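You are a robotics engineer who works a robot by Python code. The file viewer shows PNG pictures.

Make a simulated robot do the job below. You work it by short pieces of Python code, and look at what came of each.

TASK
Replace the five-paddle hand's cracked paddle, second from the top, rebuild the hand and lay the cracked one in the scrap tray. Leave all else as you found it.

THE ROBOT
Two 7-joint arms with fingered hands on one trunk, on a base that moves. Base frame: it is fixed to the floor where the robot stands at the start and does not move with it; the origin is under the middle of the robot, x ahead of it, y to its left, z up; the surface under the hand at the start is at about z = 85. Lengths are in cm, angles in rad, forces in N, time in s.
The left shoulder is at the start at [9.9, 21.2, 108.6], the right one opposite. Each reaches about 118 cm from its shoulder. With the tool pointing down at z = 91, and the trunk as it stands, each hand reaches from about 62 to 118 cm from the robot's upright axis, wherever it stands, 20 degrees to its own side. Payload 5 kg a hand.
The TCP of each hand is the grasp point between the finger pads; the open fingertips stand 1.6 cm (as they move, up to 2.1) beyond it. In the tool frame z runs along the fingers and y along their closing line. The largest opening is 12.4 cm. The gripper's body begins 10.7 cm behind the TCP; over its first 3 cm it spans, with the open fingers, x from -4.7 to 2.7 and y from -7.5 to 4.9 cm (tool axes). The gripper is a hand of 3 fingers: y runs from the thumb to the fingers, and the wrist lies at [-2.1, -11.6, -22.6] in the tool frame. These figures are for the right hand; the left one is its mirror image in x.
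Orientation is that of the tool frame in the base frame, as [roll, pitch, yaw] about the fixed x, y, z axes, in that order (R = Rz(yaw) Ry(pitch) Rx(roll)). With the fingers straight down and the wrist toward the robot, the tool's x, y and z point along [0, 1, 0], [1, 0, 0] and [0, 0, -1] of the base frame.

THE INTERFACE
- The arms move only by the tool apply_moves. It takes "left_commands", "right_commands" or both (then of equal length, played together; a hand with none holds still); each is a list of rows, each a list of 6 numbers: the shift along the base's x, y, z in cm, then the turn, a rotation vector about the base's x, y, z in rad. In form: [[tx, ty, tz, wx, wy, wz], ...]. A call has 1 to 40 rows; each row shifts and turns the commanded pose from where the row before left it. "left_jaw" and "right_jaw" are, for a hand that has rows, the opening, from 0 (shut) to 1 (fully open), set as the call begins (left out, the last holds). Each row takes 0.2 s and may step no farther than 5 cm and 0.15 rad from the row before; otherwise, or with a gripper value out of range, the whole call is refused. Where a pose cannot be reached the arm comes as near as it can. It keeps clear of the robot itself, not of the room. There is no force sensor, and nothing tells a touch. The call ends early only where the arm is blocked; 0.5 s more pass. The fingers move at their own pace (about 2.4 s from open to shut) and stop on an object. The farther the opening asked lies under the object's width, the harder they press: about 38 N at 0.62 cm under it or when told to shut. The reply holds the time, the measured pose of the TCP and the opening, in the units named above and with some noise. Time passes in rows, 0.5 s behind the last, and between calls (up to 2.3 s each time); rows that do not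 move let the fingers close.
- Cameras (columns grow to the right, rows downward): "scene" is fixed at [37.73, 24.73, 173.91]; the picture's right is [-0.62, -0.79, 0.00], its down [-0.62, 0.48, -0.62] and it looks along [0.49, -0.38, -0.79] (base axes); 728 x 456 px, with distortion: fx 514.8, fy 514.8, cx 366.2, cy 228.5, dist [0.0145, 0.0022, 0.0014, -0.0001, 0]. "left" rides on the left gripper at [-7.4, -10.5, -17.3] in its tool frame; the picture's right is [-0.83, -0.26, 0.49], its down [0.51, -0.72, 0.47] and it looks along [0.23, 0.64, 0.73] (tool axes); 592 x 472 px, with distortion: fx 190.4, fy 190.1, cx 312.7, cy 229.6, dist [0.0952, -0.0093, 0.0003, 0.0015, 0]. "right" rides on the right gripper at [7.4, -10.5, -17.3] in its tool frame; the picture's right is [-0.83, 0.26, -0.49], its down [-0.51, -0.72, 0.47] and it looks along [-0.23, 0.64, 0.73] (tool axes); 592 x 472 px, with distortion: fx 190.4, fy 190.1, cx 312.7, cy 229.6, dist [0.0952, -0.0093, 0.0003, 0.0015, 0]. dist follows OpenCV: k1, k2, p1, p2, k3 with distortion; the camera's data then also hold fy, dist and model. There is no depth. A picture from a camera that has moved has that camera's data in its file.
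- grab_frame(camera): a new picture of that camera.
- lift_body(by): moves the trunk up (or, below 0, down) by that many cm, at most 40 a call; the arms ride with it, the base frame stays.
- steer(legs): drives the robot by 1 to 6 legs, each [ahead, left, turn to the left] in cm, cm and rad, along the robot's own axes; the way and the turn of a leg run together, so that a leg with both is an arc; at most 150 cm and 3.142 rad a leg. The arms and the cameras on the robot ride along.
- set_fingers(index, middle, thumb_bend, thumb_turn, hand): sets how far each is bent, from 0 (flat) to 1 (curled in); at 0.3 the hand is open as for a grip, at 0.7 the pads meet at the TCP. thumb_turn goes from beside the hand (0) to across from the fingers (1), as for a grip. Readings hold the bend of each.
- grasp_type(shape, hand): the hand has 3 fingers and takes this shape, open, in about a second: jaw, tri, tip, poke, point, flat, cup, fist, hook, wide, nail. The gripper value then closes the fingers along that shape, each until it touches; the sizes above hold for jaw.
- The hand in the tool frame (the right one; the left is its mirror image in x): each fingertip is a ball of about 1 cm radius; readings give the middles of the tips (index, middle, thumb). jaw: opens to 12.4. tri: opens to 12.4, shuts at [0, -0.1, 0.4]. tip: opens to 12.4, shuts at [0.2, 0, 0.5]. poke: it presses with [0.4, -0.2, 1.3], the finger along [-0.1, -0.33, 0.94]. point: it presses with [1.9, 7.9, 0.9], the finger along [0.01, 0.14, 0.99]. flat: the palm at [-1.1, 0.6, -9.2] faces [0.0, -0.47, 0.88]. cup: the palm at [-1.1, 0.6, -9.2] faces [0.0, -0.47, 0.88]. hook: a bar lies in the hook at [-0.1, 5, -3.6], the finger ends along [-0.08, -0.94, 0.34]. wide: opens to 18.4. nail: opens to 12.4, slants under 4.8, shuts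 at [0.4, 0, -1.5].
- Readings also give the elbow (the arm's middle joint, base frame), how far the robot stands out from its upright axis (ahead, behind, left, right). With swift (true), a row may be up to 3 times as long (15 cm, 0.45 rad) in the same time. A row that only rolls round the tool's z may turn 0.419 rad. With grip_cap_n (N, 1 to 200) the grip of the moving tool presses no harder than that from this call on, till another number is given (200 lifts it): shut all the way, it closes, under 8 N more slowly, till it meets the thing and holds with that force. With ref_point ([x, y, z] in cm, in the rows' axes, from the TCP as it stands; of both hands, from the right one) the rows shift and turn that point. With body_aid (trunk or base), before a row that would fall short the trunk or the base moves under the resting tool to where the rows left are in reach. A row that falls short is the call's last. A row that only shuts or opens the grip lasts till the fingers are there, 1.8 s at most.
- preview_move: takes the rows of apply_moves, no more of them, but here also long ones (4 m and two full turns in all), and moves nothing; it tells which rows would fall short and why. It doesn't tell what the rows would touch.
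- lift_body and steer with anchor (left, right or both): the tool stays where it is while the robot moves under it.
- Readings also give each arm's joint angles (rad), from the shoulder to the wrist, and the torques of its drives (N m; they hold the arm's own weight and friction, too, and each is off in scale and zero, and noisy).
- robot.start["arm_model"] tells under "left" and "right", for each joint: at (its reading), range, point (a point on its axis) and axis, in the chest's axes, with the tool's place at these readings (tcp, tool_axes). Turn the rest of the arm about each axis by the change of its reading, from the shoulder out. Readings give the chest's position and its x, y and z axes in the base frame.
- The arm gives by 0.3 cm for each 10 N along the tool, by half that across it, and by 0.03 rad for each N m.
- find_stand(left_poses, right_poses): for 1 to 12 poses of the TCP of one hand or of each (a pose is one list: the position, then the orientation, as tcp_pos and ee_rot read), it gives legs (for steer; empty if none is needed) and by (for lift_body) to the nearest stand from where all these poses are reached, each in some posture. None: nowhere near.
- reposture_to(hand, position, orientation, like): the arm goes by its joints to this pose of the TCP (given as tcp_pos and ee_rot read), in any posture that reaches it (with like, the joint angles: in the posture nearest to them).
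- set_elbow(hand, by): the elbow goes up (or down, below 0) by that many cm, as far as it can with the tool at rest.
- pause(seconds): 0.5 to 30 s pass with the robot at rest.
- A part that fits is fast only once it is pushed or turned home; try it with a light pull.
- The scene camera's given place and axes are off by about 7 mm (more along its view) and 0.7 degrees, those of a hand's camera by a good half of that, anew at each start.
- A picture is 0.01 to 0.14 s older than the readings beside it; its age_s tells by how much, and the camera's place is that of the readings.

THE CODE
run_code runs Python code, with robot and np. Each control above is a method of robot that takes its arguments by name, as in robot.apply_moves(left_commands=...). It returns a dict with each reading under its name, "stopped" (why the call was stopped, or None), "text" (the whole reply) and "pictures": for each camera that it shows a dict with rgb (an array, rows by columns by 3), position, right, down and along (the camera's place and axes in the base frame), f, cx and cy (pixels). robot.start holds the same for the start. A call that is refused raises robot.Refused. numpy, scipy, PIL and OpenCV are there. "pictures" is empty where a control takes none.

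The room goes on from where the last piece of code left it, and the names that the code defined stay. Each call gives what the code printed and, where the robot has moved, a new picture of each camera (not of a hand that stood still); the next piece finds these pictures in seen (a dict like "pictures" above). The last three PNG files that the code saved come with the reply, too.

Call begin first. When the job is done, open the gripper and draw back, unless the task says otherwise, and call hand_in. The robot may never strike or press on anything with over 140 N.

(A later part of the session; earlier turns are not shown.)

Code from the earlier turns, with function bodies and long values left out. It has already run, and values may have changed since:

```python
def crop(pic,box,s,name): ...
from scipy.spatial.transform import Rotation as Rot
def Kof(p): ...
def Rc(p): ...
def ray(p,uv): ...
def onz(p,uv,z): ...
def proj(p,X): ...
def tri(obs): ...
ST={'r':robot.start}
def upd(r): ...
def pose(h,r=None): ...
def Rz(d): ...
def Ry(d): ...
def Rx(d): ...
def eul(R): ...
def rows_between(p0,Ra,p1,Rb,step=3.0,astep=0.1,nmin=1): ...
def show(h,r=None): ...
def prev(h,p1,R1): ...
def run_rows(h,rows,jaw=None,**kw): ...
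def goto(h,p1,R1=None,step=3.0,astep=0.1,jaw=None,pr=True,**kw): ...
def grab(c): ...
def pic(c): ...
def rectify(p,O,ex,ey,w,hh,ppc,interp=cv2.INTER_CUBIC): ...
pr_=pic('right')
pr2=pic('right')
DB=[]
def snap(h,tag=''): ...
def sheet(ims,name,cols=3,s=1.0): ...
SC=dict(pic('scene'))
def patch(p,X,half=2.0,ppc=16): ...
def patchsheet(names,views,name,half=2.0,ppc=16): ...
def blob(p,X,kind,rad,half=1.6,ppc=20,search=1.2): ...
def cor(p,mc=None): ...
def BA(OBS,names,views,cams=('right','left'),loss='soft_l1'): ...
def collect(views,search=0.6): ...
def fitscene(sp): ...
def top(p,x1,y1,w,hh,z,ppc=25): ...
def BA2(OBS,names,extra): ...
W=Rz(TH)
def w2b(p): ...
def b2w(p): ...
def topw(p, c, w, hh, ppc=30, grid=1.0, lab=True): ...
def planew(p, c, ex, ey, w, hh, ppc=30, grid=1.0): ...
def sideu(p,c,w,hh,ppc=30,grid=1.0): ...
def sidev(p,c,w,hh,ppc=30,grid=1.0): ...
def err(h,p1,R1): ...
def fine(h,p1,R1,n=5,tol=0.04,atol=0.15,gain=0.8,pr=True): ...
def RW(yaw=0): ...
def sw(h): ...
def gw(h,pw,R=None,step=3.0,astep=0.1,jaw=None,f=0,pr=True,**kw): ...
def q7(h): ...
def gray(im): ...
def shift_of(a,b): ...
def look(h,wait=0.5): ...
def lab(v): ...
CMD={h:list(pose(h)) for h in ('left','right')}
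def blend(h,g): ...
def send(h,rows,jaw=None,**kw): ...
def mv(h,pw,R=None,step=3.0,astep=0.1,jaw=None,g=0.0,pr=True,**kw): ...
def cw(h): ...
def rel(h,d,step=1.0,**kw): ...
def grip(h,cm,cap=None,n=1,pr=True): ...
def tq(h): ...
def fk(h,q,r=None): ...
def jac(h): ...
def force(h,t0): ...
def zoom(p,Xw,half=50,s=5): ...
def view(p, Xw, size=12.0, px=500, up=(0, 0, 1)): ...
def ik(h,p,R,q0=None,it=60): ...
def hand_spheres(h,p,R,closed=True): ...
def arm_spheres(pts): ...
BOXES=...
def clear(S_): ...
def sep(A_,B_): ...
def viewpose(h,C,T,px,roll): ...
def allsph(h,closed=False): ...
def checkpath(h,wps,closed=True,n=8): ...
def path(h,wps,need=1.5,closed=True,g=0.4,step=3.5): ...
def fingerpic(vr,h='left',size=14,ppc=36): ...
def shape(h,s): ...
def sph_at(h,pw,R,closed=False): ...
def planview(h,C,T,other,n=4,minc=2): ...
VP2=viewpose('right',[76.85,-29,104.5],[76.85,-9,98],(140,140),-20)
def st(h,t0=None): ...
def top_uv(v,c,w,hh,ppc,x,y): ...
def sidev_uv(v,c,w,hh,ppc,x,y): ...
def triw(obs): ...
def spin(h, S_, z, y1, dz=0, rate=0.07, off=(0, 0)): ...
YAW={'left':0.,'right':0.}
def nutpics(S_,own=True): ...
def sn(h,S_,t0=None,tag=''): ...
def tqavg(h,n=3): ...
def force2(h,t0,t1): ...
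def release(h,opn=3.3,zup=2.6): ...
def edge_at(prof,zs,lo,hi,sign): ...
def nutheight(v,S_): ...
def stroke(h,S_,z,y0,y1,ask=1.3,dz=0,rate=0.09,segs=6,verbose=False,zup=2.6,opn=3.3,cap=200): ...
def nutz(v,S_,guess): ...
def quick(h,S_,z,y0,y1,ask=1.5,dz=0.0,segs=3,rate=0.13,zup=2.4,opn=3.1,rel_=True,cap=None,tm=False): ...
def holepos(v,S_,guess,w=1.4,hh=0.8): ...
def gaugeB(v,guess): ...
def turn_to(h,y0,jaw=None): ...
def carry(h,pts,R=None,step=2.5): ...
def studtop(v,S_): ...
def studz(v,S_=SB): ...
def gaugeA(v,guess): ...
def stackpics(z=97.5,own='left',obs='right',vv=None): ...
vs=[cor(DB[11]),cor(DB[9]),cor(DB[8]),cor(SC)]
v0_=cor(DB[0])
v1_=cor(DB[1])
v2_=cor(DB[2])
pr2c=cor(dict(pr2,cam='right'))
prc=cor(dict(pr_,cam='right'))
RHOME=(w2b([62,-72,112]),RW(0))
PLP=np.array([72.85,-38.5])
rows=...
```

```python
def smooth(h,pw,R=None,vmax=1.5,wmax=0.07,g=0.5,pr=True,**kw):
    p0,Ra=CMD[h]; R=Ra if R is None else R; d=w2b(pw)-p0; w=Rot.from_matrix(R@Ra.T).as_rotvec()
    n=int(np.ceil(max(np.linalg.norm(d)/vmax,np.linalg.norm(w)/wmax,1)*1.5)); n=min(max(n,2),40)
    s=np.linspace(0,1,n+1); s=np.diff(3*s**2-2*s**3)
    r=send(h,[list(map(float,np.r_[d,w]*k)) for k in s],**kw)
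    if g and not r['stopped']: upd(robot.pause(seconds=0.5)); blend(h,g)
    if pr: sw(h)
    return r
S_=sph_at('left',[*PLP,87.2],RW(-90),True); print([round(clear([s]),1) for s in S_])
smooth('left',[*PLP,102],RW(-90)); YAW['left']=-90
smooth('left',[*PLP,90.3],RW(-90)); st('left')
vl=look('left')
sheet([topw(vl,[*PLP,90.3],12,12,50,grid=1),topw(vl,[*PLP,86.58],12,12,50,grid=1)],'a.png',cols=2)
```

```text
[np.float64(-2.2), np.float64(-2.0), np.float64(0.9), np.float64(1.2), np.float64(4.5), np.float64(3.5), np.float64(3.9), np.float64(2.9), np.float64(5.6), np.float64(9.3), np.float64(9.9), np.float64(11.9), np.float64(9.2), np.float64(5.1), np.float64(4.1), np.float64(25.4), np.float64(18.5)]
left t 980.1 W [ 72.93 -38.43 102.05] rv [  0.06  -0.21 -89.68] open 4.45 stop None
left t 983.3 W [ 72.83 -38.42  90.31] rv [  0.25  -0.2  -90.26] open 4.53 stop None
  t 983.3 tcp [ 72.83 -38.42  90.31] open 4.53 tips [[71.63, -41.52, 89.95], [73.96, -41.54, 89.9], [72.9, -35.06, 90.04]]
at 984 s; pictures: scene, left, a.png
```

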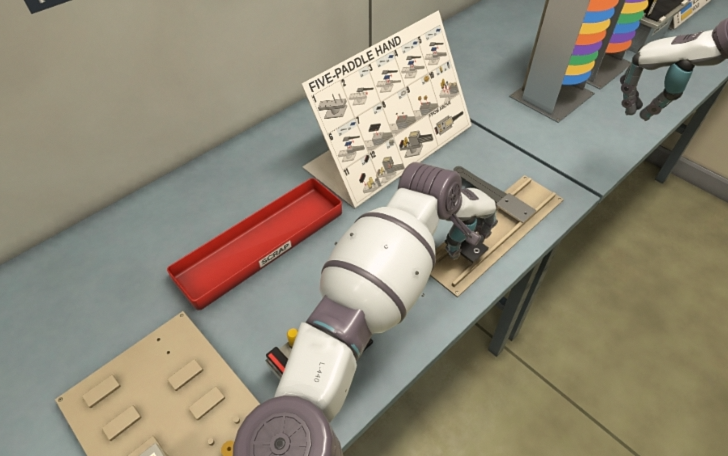

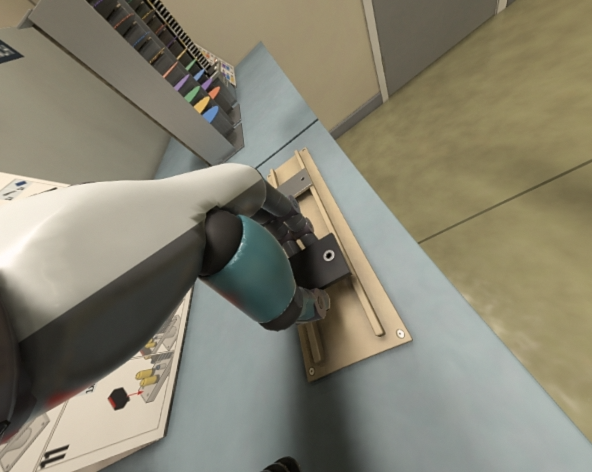

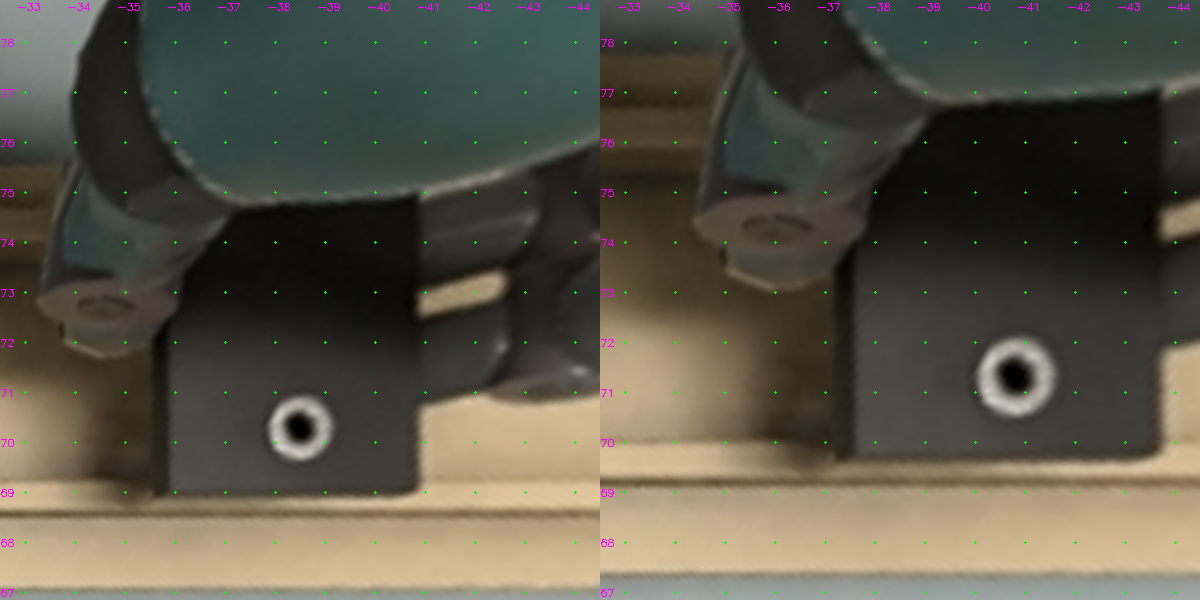

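```python
PLP=np.array([73.03,-38.5])
smooth('left',[*PLP,88.2],vmax=0.5); t0=tqavg('left',2)
for z in (87.7,87.45,87.3,87.15,87.0):
    mv('left',[*PLP,z],step=0.15,pr=False); F=force2('left',t0,tqavg('left',2)); print(z,F,end=''); st('left')
    if F[2]>4: break
PLATE_SET=(cw('left').copy(),pose('left'))
vl=look('left')
sheet([topw(vl,[*PLP,87.3],12,12,50,grid=1)],'a.png',cols=1)
```

```text
left t 986.1 W [ 73.08 -38.55  88.14] rv [  0.25  -0.2  -90.26] open 4.53 stop None
87.7 [-0.8  2.   0.5]  t 989.2 tcp [ 73.07 -38.53  87.77] open 4.53 tips [[71.87, -41.62, 87.41], [74.2, -41.64, 87.36], [73.14, -35.17, 87.5]] 
87.45 [ 0.4 -0.5 -1. ]  t 991.0 tcp [ 72.93 -38.58  87.56] open 4.53 tips [[71.73, -41.68, 87.2], [74.06, -41.7, 87.15], [72.99, -35.22, 87.29]] 
87.3 [0.9 0.8 0. ]  t 992.3 tcp [ 73.21 -38.4   87.38] open 4.54 tips [[72.01, -41.5, 87.02], [74.34, -41.52, 86.97], [73.27, -35.04, 87.11]] 
87.15 [0.6 1.2 3.4]  t 994.0 tcp [ 73.01 -38.51  87.48] open 4.47 tips [[71.79, -41.69, 86.97], [74.28, -41.69, 87.07], [73.04, -35.17, 87.03]] 
87.0 [-0.1  1.3  5.8]  t 995.7 tcp [ 73.04 -38.53  87.46] open 4.47 tips [[71.83, -41.7, 86.95], [74.32, -41.7, 87.05], [73.08, -35.19, 87.01]]
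at 996 s; pictures: scene, left, a.png
```

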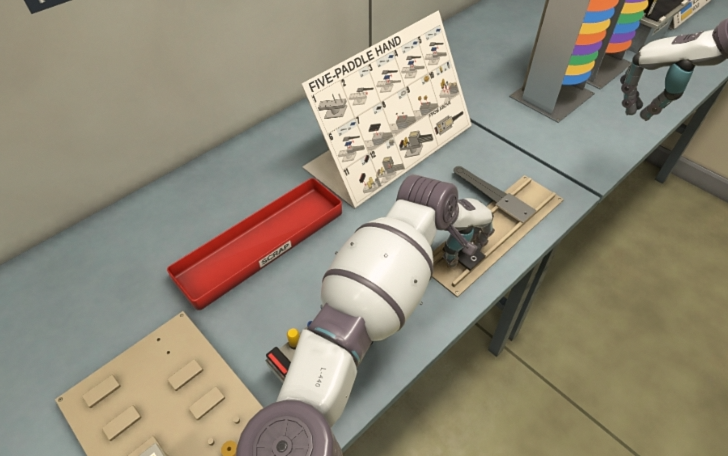

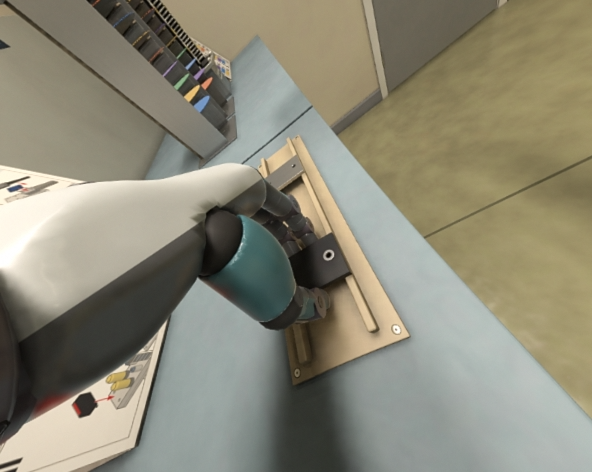

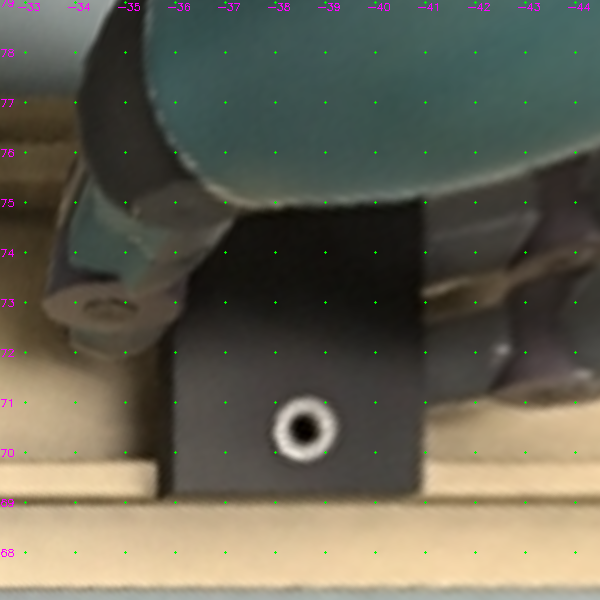

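```python
mv('left',[*PLP,87.2],pr=False)
for cap in (6,3,1):
    send('left',[[0]*6]*2,grip_cap_n=cap); upd(robot.pause(seconds=0.6)); st('left')
grip('left',5.8,cap=200); 
v1=look('left')
smooth('left',[*PLP,93],vmax=0.8)
smooth('left',[76,-33,97],RW(-75)); YAW['left']=-75
VPL=look('left'); vs=look('scene',0)
sheet([topw(v1,[*PLP,87.3],10,10,56,grid=1),topw(VPL,[*PLP,87.3],10,10,56,grid=1),topw(vs,[*PLP,87.3],10,10,56,grid=1)],'a.png',cols=3)
```

```text
t 998.1 tcp [ 73.04 -38.47  87.4 ] open 4.38 tips [[71.67, -41.71, 86.83], [74.19, -41.63, 86.96], [72.99, -35.14, 87.06]] 
  t 999.5 tcp [ 73.03 -38.46  87.39] open 4.51 tips [[71.76, -41.72, 86.89], [74.18, -41.62, 86.94], [72.98, -35.13, 87.05]] 
  t 1000.6 tcp [ 72.99 -38.5   87.33] open 4.5 tips [[71.69, -41.85, 86.85], [74.17, -41.75, 86.75], [73.02, -35.01, 86.96]] 
left t 1001.8 W [ 73.   -38.49  87.28] rv [  0.25  -0.2  -90.26] open 5.59 stop None
   tips [[-1.2, 3.91, 0.43], [1.24, 3.84, 0.47], [-0.04, -4.01, 0.37]] bend [0.51, 0.51, 0.52, 1.0]
left t 1005.4 W [ 73.05 -38.34  92.88] rv [  0.25  -0.2  -90.26] open 5.59 stop None
left t 1007.9 W [ 76.02 -33.09  97.08] rv [ -0.35   0.15 -75.24] open 5.61 stop None
at 1008 s; pictures: scene, left, a.png
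```

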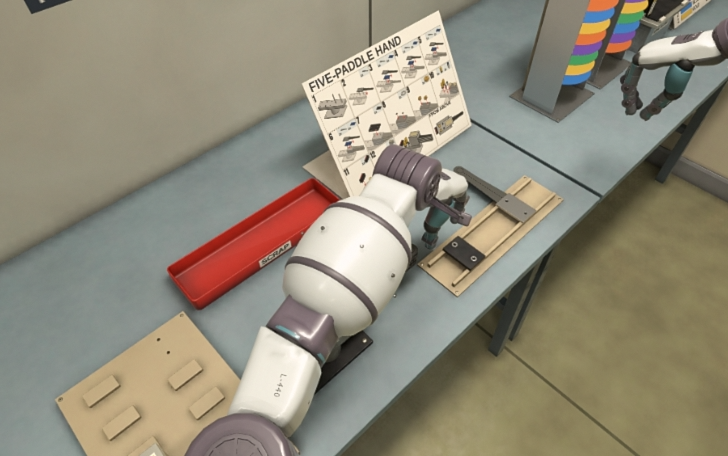

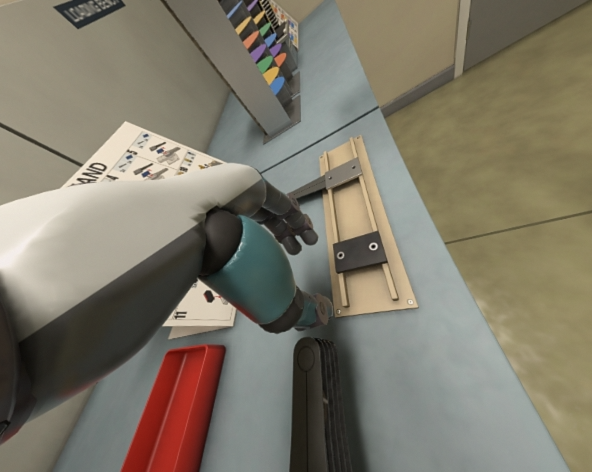

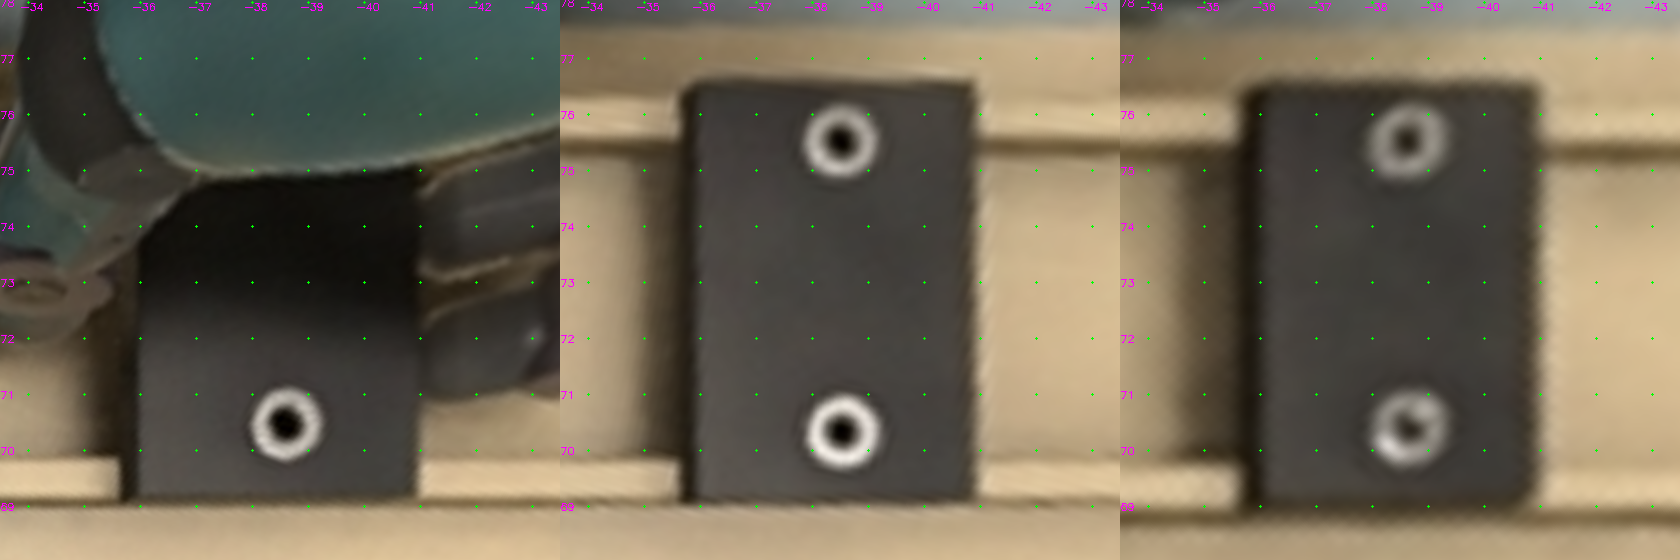

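```python
smooth('left',[76,-33,106],vmax=2)
grip('left',0.5,cap=10,pr=False)
smooth('left',[74,12,108],RW(0),vmax=3,wmax=0.1); YAW['left']=0
BOXES[1]=([73.8,-13.7,85],[80,8,96.5]); BOXES.append(([73.8,26.5,86],[80,35.6,94.2])); BOXES.append(([76,-12,96],[77.4,-6,98.6]))
GP=np.array([76.7,-10.9])
oth=sph_at('right',[*GP,96.3],RW())+sph_at('right',[*GP,102],RW())
for C in ([76.7,10,103.5],[76.7,11,102.5],[76.7,9,104.5]):
    print(C); out=planview('left',C,[76.7,-9,97],oth)
```

```text
left t 1010.7 W [ 75.81 -33.1  106.1 ] rv [ -0.36   0.23 -75.19] open 5.61 stop None
left t 1017.6 W [ 74.18  12.05 108.01] rv [-0.23 -0.15  0.27] open 0.38 stop None
[76.7, 10, 103.5]
5.0 65 (470, 140) 15 [91.7 -0.5 94.4] [ 2.19  0.83 -1.56  1.57  1.91 -0.44 -0.42]
5.2 76 (470, 140) 30 [92.6 -1.8 98.2] [ 2.19  0.83 -1.53  1.59  2.01 -0.34 -0.73]
4.2 76 (405, 110) 30 [90.8 -0.8 93.4] [ 2.22  0.78 -1.56  1.54  1.9  -0.62 -0.64]
3.1 56 (470, 140) 0 [89.8  0.7 90.9] [ 2.16  0.83 -1.55  1.56  1.86 -0.57 -0.17]
[76.7, 11, 102.5]
4.4 76 (405, 110) 30 [90.8 -0.4 93.1] [ 2.19  0.8  -1.53  1.55  1.96 -0.58 -0.7 ]
4.2 77 (470, 140) 30 [92.6 -1.1 97.9] [ 2.08  0.84 -1.41  1.59  2.04 -0.35 -0.78]
4.5 88 (470, 140) 45 [ 92.3  -2.2 101.9] [ 2.63  0.77 -2.19  1.63  1.01  0.32  0.37]
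3.6 66 (470, 140) 15 [91.7 -0.  94. ] [ 2.14  0.84 -1.51  1.57  1.99 -0.41 -0.5 ]
[76.7, 9, 104.5]
5.3 65 (470, 140) 15 [91.7 -0.9 94.7] [ 2.23  0.81 -1.58  1.57  1.84 -0.49 -0.35]
4.8 76 (470, 140) 30 [92.6 -2.4 98.5] [ 2.26  0.81 -1.6   1.59  1.95 -0.36 -0.65]
3.6 55 (470, 140) 0 [89.8  0.6 91.3] [ 2.2   0.81 -1.57  1.56  1.8  -0.61 -0.11]
3.5 76 (405, 110) 30 [90.8 -1.2 93.7] [ 2.26  0.75 -1.58  1.54  1.84 -0.67 -0.59]
at 1018 s; pictures: scene, left
```

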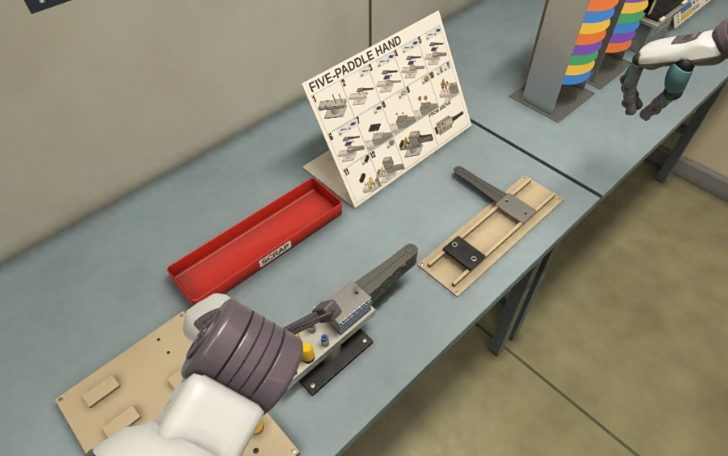

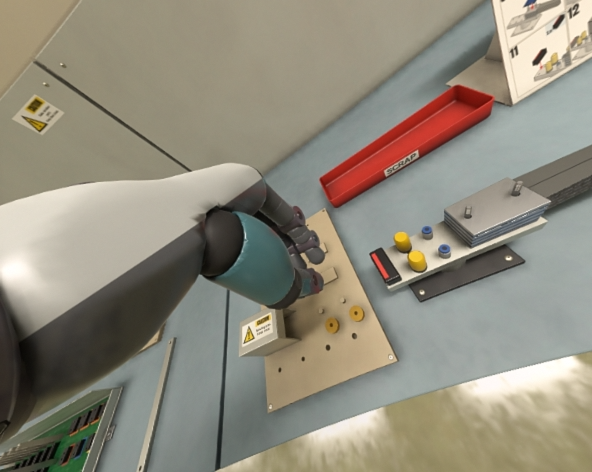

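```python
VP3=viewpose('left',[76.7,9.5,104],[76.7,-9,97],(465,145),17)
path('left',[(VP3[0]+np.array([0,2,10]),VP3[1]),VP3],step=2)
print(q7('left'))
shape('right','tri'); grip('right',6.0,cap=200,pr=False)
path('right',[(w2b([74,-30,108]),RW(0)),(w2b([*GP,103]),RW(0))],closed=False)
mv('right',[*GP,100],RW(0),step=1,g=0.4)
mv('right',[*GP,97.6],RW(0),step=0.8,g=0.4)
mv('right',[*GP,96.3],RW(0),step=0.5,g=0.3)
def sidevL(p,c,w,hh,ppc=30,grid=1.0): return planew(p,c,[-1,0,0],[0,0,-1],w,hh,ppc,grid)
def stackR(z=96.5,vv=-5.3,zt=None):
    vo=look('left'); vl=look('right',0); ST['vo'],ST['vl']=vo,vl
    return [sidevL(vo,[76.7,vv,z],9,7,62,grid=0.5),topw(vl,[76.7,-8.5,z if zt is None else zt],7,7,62,grid=1)]
sheet(stackR(zt=96.28),'a.png',cols=2); st('right')
```

```text
clear room 5.2 other arm 64.5
left t 1022.4 W [91.66 -0.94 94.95] rv [-11.84 -28.25 -59.36] open 0.38 stop None
[ 2.098  0.806 -1.428  1.566  1.812 -0.513 -0.41 ]
clear room 5.4 other arm 6.6
right t 1031.4 W [ 76.81 -10.91 103.26] rv [-0.06 -0.15  0.1 ] open 5.98 stop None
right t 1033.0 W [ 76.6  -10.94  99.88] rv [-0.06 -0.15  0.1 ] open 5.98 stop None
right t 1034.5 W [ 76.64 -11.    97.58] rv [-0.06 -0.15  0.1 ] open 5.98 stop None
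right t 1036.2 W [ 76.62 -10.89  96.22] rv [0.34 0.15 0.1 ] open 5.98 stop None
  t 1036.7 tcp [ 76.62 -10.88  96.21] open 5.98 tips [[80.56, -9.7, 95.69], [80.53, -12.04, 95.74], [72.54, -10.92, 95.81]]
at 1037 s; pictures: scene, right, left, a.png
```

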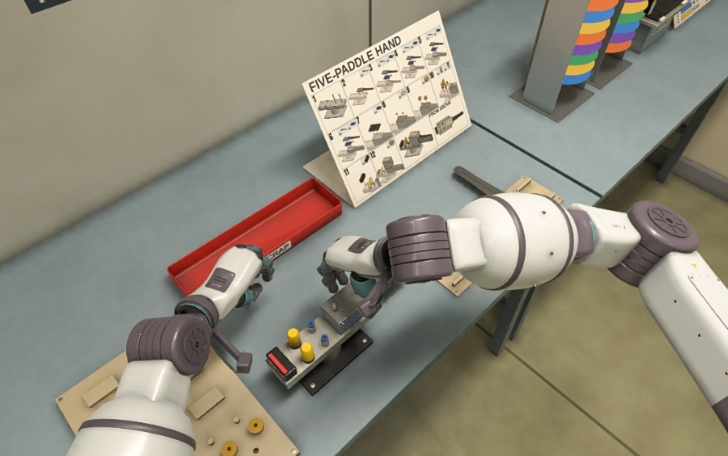

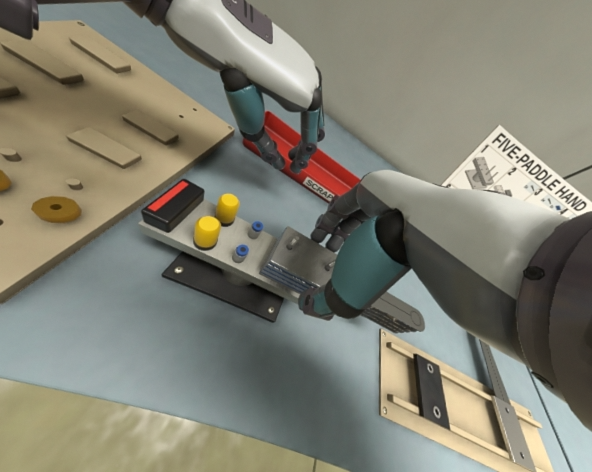

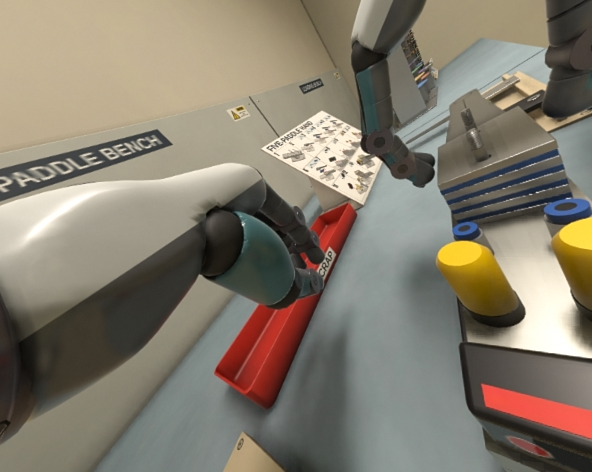

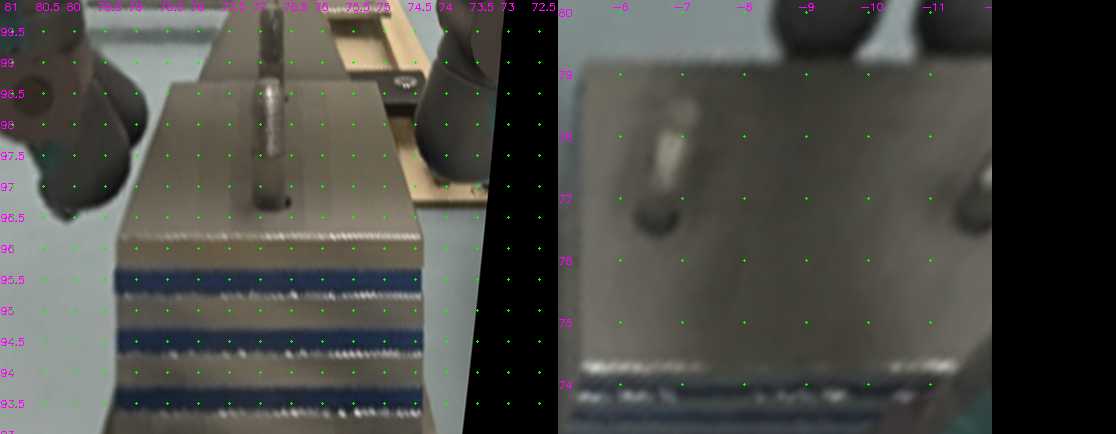

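```python
def firm(h,ask=3.8,cap=12,t0=None):
    grip(h,ask,cap=6,pr=False); st(h,t0); send(h,[[0]*6]*2,grip_cap_n=cap); upd(robot.pause(seconds=0.5)); st(h,t0)
t0=tqavg('right',2)
firm('right',t0=t0)
ims=stackR(zt=96.28)
for i in range(2):
    rel('right',[0,0,0.3],step=0.15,pr=False); ims+=stackR(zt=96.28+0.3*(i+1)); st('right',t0)
sheet(ims[0::2]+ims[1::2],'a.png',cols=3)
```

```text
t 1038.8 tcp [ 76.66 -10.89  96.21] open 4.7 tips [[79.91, -9.66, 95.69], [80.0, -12.07, 95.66], [73.39, -10.9, 95.89]] [1.5 0.2 0.7]
  t 1040.0 tcp [ 76.66 -10.87  96.19] open 4.62 tips [[79.91, -9.63, 95.66], [79.98, -12.24, 95.69], [73.39, -10.89, 95.88]] [ 1.6  0.4 -0.1]
  t 1041.7 tcp [ 76.7  -10.68  96.61] open 4.58 tips [[79.94, -9.44, 96.08], [80.02, -12.05, 96.11], [73.56, -10.62, 96.33]] [ 1.6 -0.5 -1.9]
  t 1043.0 tcp [ 76.67 -10.83  96.86] open 4.54 tips [[79.92, -9.59, 96.33], [79.85, -12.1, 96.29], [73.53, -10.77, 96.58]] [ 1.4 -0.7 -2.2]
at 1043 s; pictures: scene, right, a.png
```

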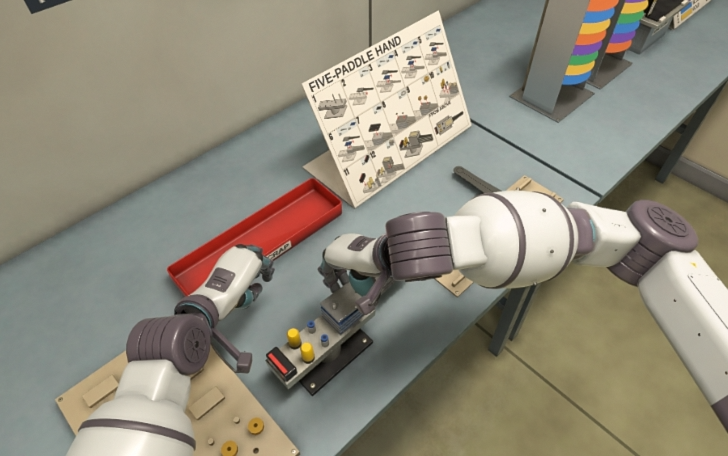

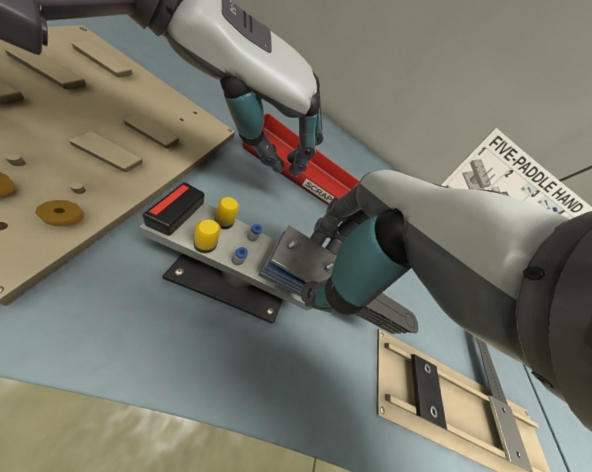

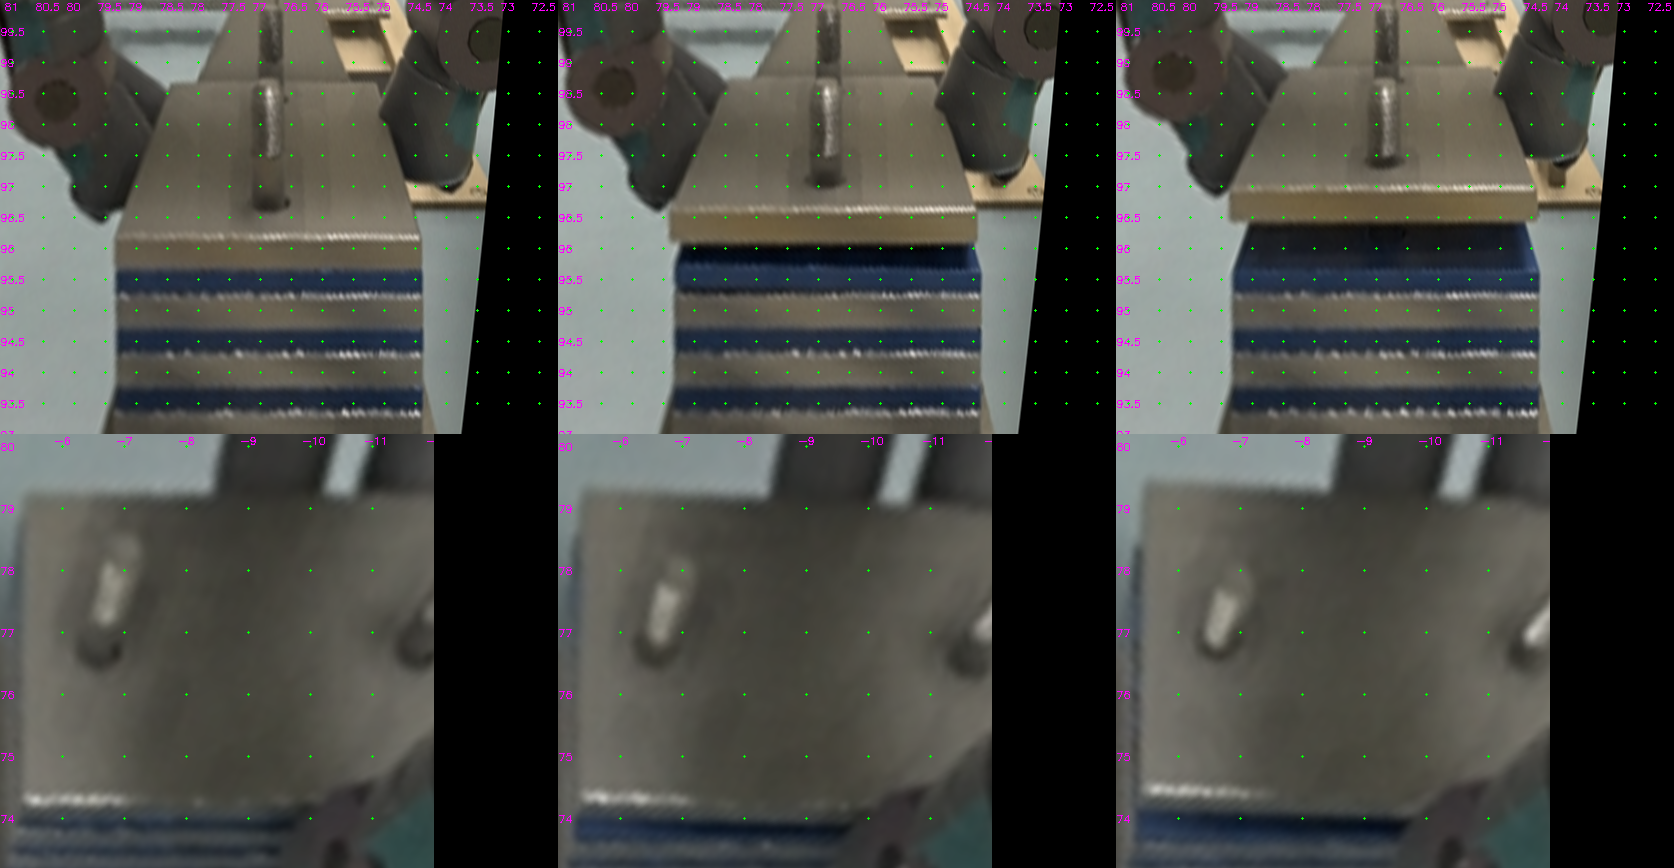

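```python
ims=[]
for i in range(2):
    rel('right',[0,0,0.4],step=0.15,pr=False); a=stackR(z=97,zt=97.3+0.4*i); st('right',t0); ims+=[a[0],sideu(ST['vl'],[74.25,-8,96],7,7,62,grid=1)]
sheet(ims[0::2]+ims[1::2],'a.png',cols=2)
sheet([sideu(ST['vl'],[75.2,-21,96],16,8,40,grid=1),sideu(look('scene',0),[75.2,-21,96],16,8,40,grid=1)],'b.png',cols=2)
```

```text
t 1044.6 tcp [ 76.72 -10.96  97.29] open 4.52 tips [[79.87, -9.74, 96.81], [79.92, -12.23, 96.78], [73.44, -10.9, 96.97]] [ 0.1  0.6 -2.1]
  t 1045.9 tcp [ 76.66 -10.91  97.63] open 4.5 tips [[79.8, -9.68, 97.15], [79.9, -12.09, 97.13], [73.37, -10.84, 97.31]] [-1.  -0.3 -1.5]
at 1046 s; pictures: scene, right, a.png, b.png
```

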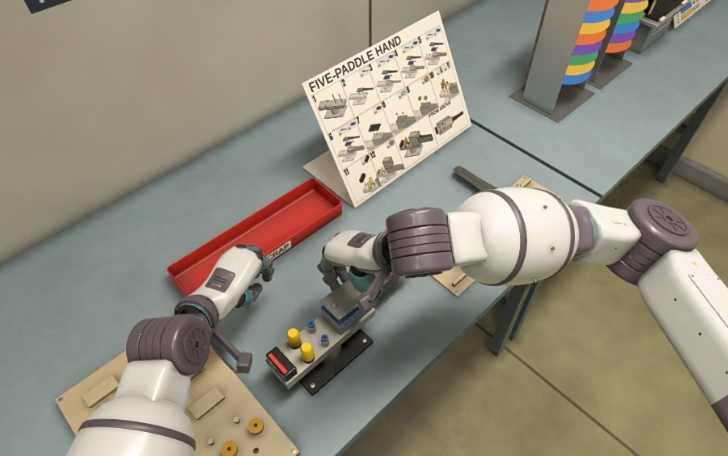

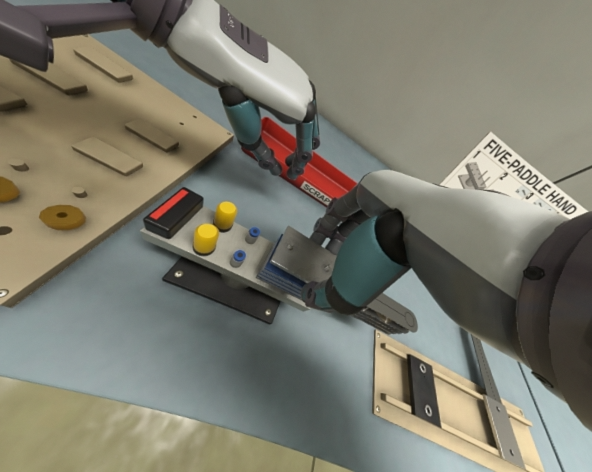

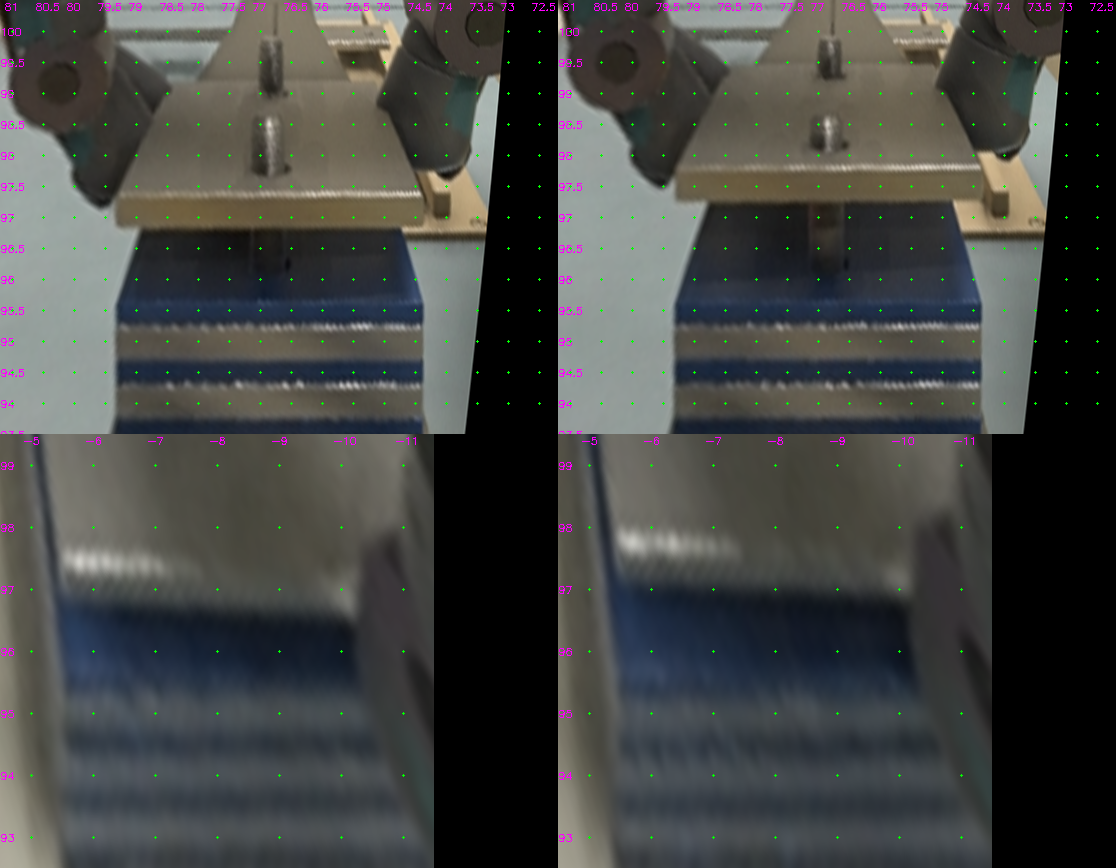

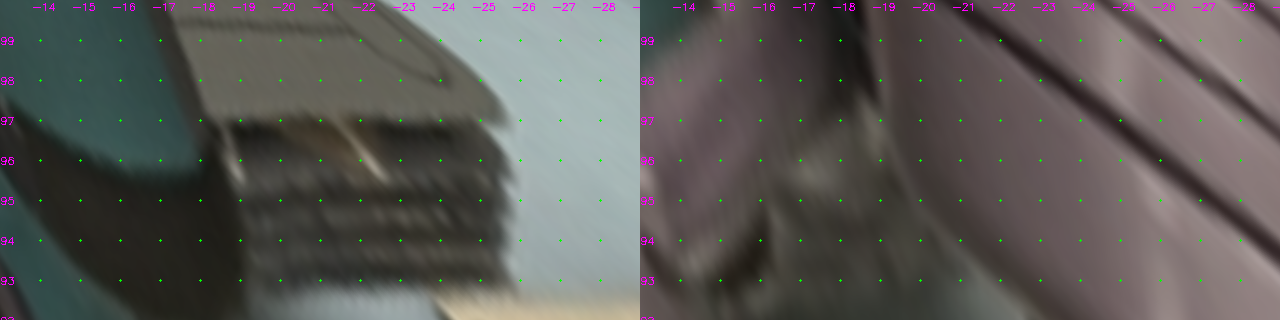

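```python
ims=[]
for dz in (1.0,1.0,1.0):
    rel('right',[0,0,dz],step=0.15,pr=False); a=stackR(z=98.5,zt=cw('right')[2]); st('right',t0); ims+=a
sheet(ims[0::2]+ims[1::2],'a.png',cols=3)
PAD_UP=(ST['vo'],ST['vl'],cw('right').copy())
```

```text
t 1048.0 tcp [ 76.67 -10.76  98.58] open 4.5 tips [[79.82, -9.54, 98.1], [79.91, -11.95, 98.08], [73.44, -10.82, 98.27]] [ 1.2 -0.5 -1.5]
  t 1050.2 tcp [ 76.71 -10.81  99.66] open 4.5 tips [[79.85, -9.58, 99.18], [79.95, -11.99, 99.16], [73.39, -10.88, 99.37]] [-1.6 -0.5 -1.5]
  t 1052.4 tcp [ 76.73 -10.87 100.82] open 4.5 tips [[79.88, -9.65, 100.34], [79.97, -12.06, 100.32], [73.42, -10.94, 100.53]] [-1.5 -0.5 -1.3]
at 1052 s; pictures: scene, right, a.png
```

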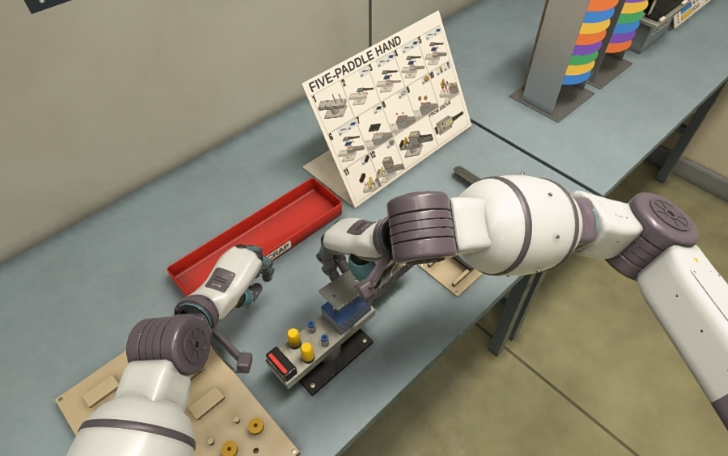

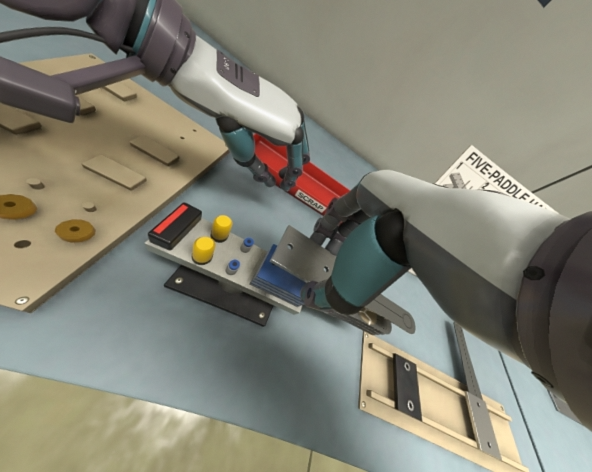

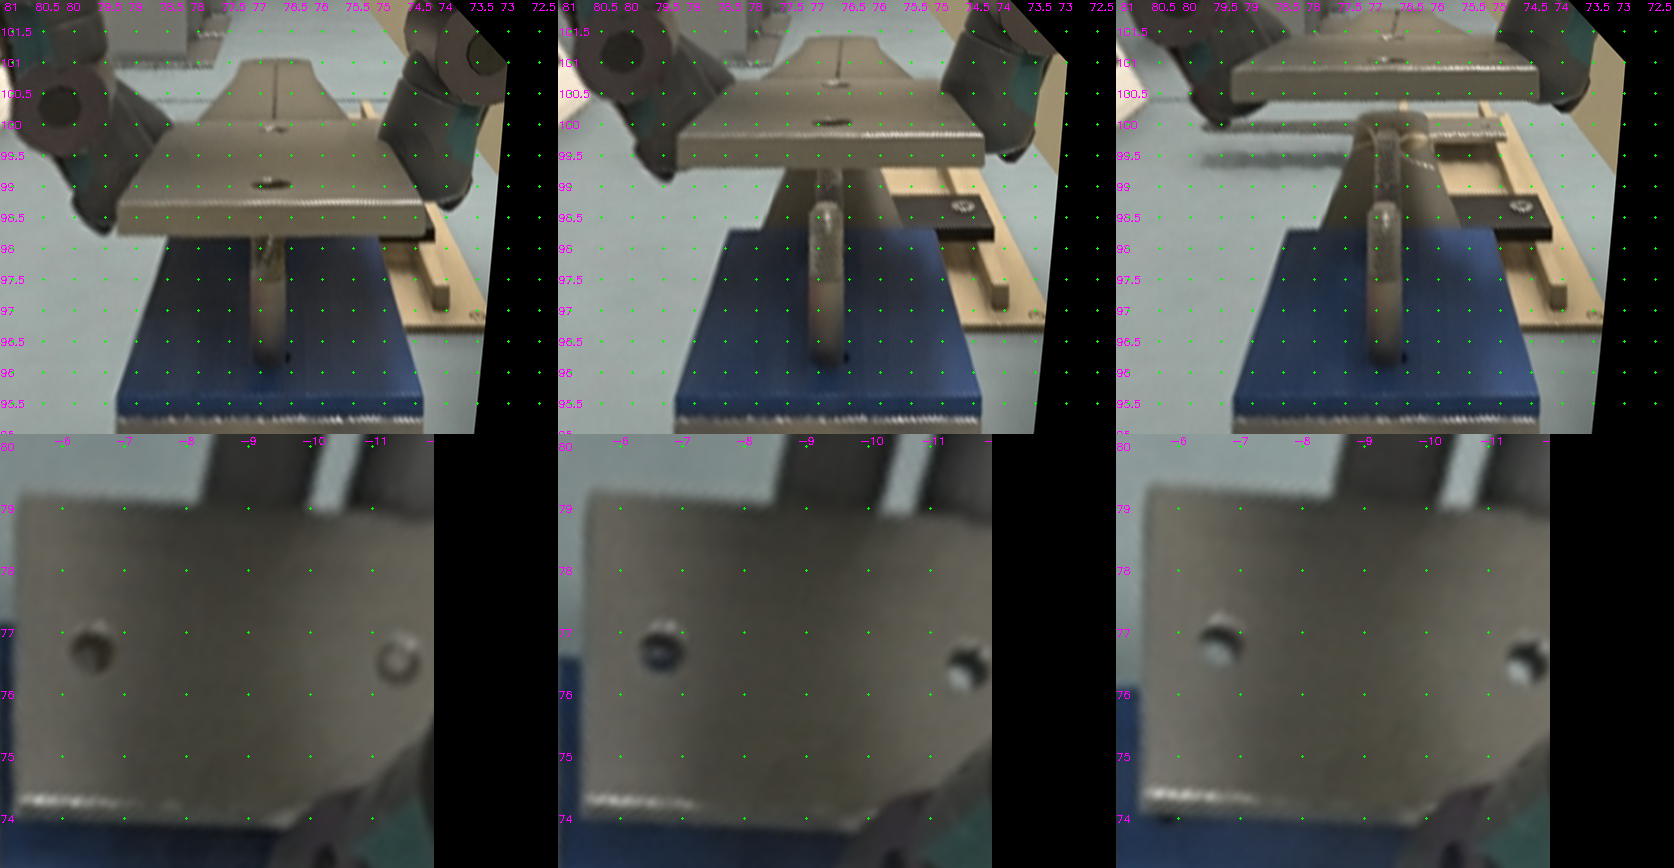

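```python
TPP=np.array([73.4,-47.6])
Rlev=W@Rx(-2.5)@W.T   # lifts the blade (pointing to -v) at yaw 0
RP90=Rz(90)@Rlev@RW(0)
print(b2w(RP90@RW(0).T@w2b([0,-1,0])))
smooth('right',[*GP,103.5],vmax=1)
checkpath('right',[(w2b([*TPP,100]),RP90),(w2b([*TPP,91]),RP90)],closed=True)
rows=rows_between(CMD['right'][0],CMD['right'][1],w2b([*TPP,100]),RP90,2,0.08)+rows_between(w2b([*TPP,100]),RP90,w2b([*TPP,87.2]),RP90,2,0.08)
tx=robot.preview_move(right_commands=rows)['text']; print(tx)
if tx.startswith('every'):
    smooth('right',[74,-30,103.5],Rz(35)@Rlev@RW(0),g=0)
    smooth('right',[*TPP,100],RP90); st('right')
    smooth('right',[*TPP,90],RP90); st('right'); YAW['right']=90
    vl=look('right'); vs=look('scene',0)
    sheet([topw(vl,[*TPP,90.0],12,12,46,grid=1),topw(vl,[*TPP,86.58],12,12,46,grid=1),topw(vs,[78,-47.6,90],24,24,23,grid=2)],'a.png',cols=3)
```

```text
[ 0.999 -0.     0.044]
right t 1054.2 W [ 76.67 -10.86 103.47] rv [0.34 0.15 0.1 ] open 4.46 stop None
clear room 1.3 other arm 13.1
every row is in reach
right fingertips at the last pose, as now bent (base frame): [[76.3, -36.9, 86.7], [78.7, -36.7, 86.8], [78.1, -43.3, 87.0]]
right t 1058.5 W [ 73.88 -29.99 103.47] rv [-2.58 -0.71 34.75] open 4.46 stop None
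right t 1063.6 W [ 73.44 -47.65 100.03] rv [-1.87 -1.91 89.71] open 4.43 stop None
  t 1063.6 tcp [ 73.44 -47.65 100.03] open 4.43 tips [[72.26, -44.49, 99.5], [74.67, -44.42, 99.6], [73.49, -50.87, 99.59]] 
right t 1066.7 W [ 73.38 -47.45  90.02] rv [-2.27 -1.87 90.15] open 4.32 stop None
  t 1066.7 tcp [ 73.38 -47.45  90.02] open 4.32 tips [[72.15, -44.31, 89.45], [74.58, -44.21, 89.58], [73.5, -50.78, 89.67]]
at 1067 s; pictures: scene, right, a.png
```

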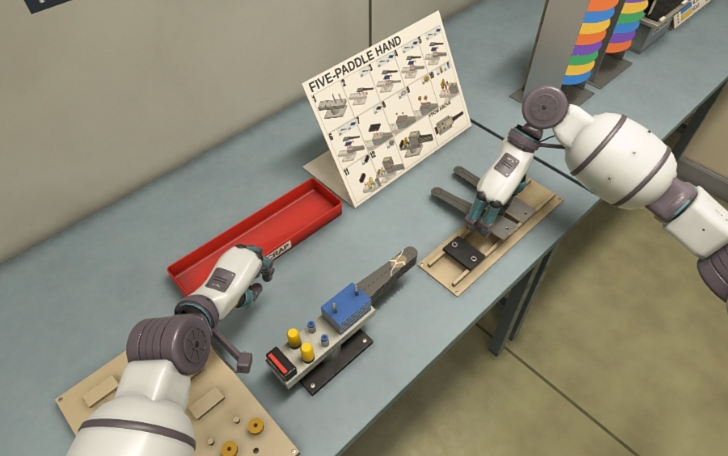

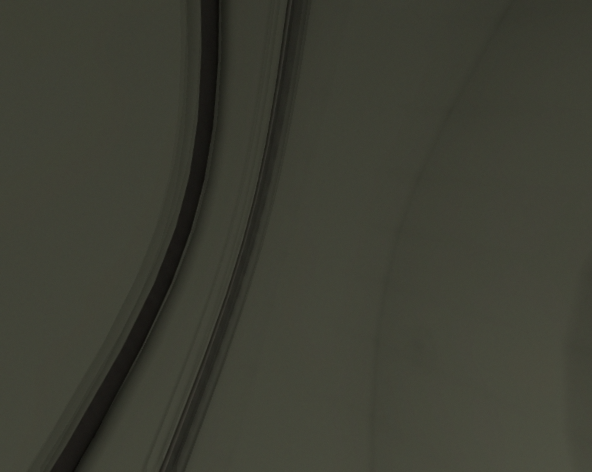

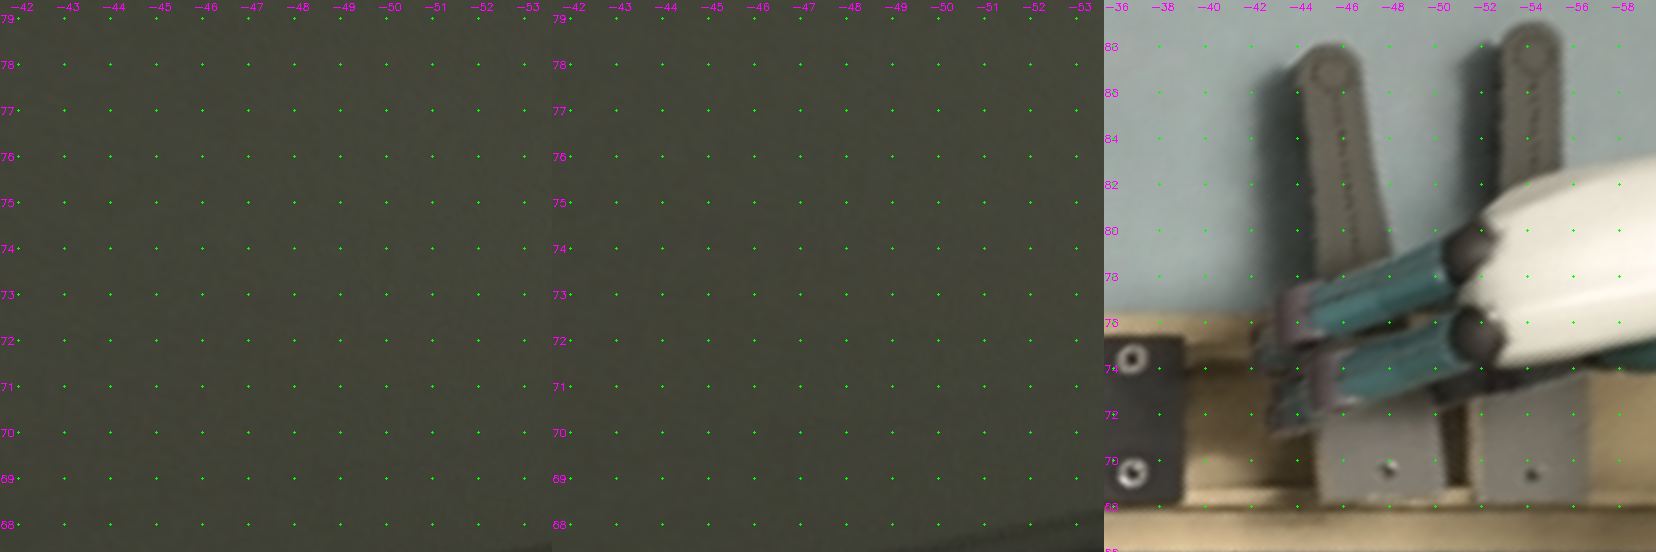

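```python
print(q7('right'))
t0=tqavg('right',1); ims=[]
for z in (88.9,88.2,87.7,87.4,87.2,87.05):
    mv('right',[*TPP,z],step=0.25,pr=False); F=force2('right',t0,tqavg('right',1)); print(z,F,end=''); st('right')
    if z in (88.2,) : ims.append(topw(look('scene',0),[78,-47.6,87.2],24,26,23,grid=2))
    if F[2]>5: break
ims.append(topw(look('scene',0),[78,-47.6,87.2],24,26,23,grid=2))
sheet(ims,'a.png',cols=2)
```

```text
[ 1.822  0.963 -0.881  1.346  1.897 -1.688 -1.29 ]
88.9 [ 1.  -0.2 -0.2]  t 1069.7 tcp [ 73.37 -47.61  88.75] open 4.35 tips [[72.16, -44.47, 88.18], [74.64, -44.53, 88.31], [73.26, -50.94, 88.36]] 
88.2 [ 1.6  0.6 -0.5]  t 1071.2 tcp [ 73.36 -47.56  88.26] open 4.33 tips [[72.14, -44.42, 87.69], [74.65, -44.33, 87.8], [73.34, -50.91, 87.91]] 
87.7 [ 1.9  0.5 -0.3]  t 1072.3 tcp [ 73.49 -47.78  87.55] open 4.37 tips [[72.27, -44.63, 86.98], [74.78, -44.54, 87.09], [73.59, -51.07, 87.14]] 
87.4 [1.  0.2 1.2]  t 1073.7 tcp [ 73.34 -47.65  87.24] open 4.33 tips [[72.13, -44.5, 86.67], [74.63, -44.42, 86.79], [73.38, -50.9, 86.88]] 
87.2 [ 0.6 -0.5  4.3]  t 1074.6 tcp [ 73.5  -47.58  87.39] open 4.35 tips [[72.29, -44.43, 86.83], [74.86, -44.53, 87.04], [73.47, -50.91, 86.96]] 
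87.05 [ 1.7 -0.   6.1]  t 1075.8 tcp [ 73.5  -47.62  87.24] open 4.45 tips [[72.3, -44.54, 86.64], [74.72, -44.4, 86.92], [73.58, -50.91, 86.98]]
at 1076 s; pictures: scene, right, a.png
```

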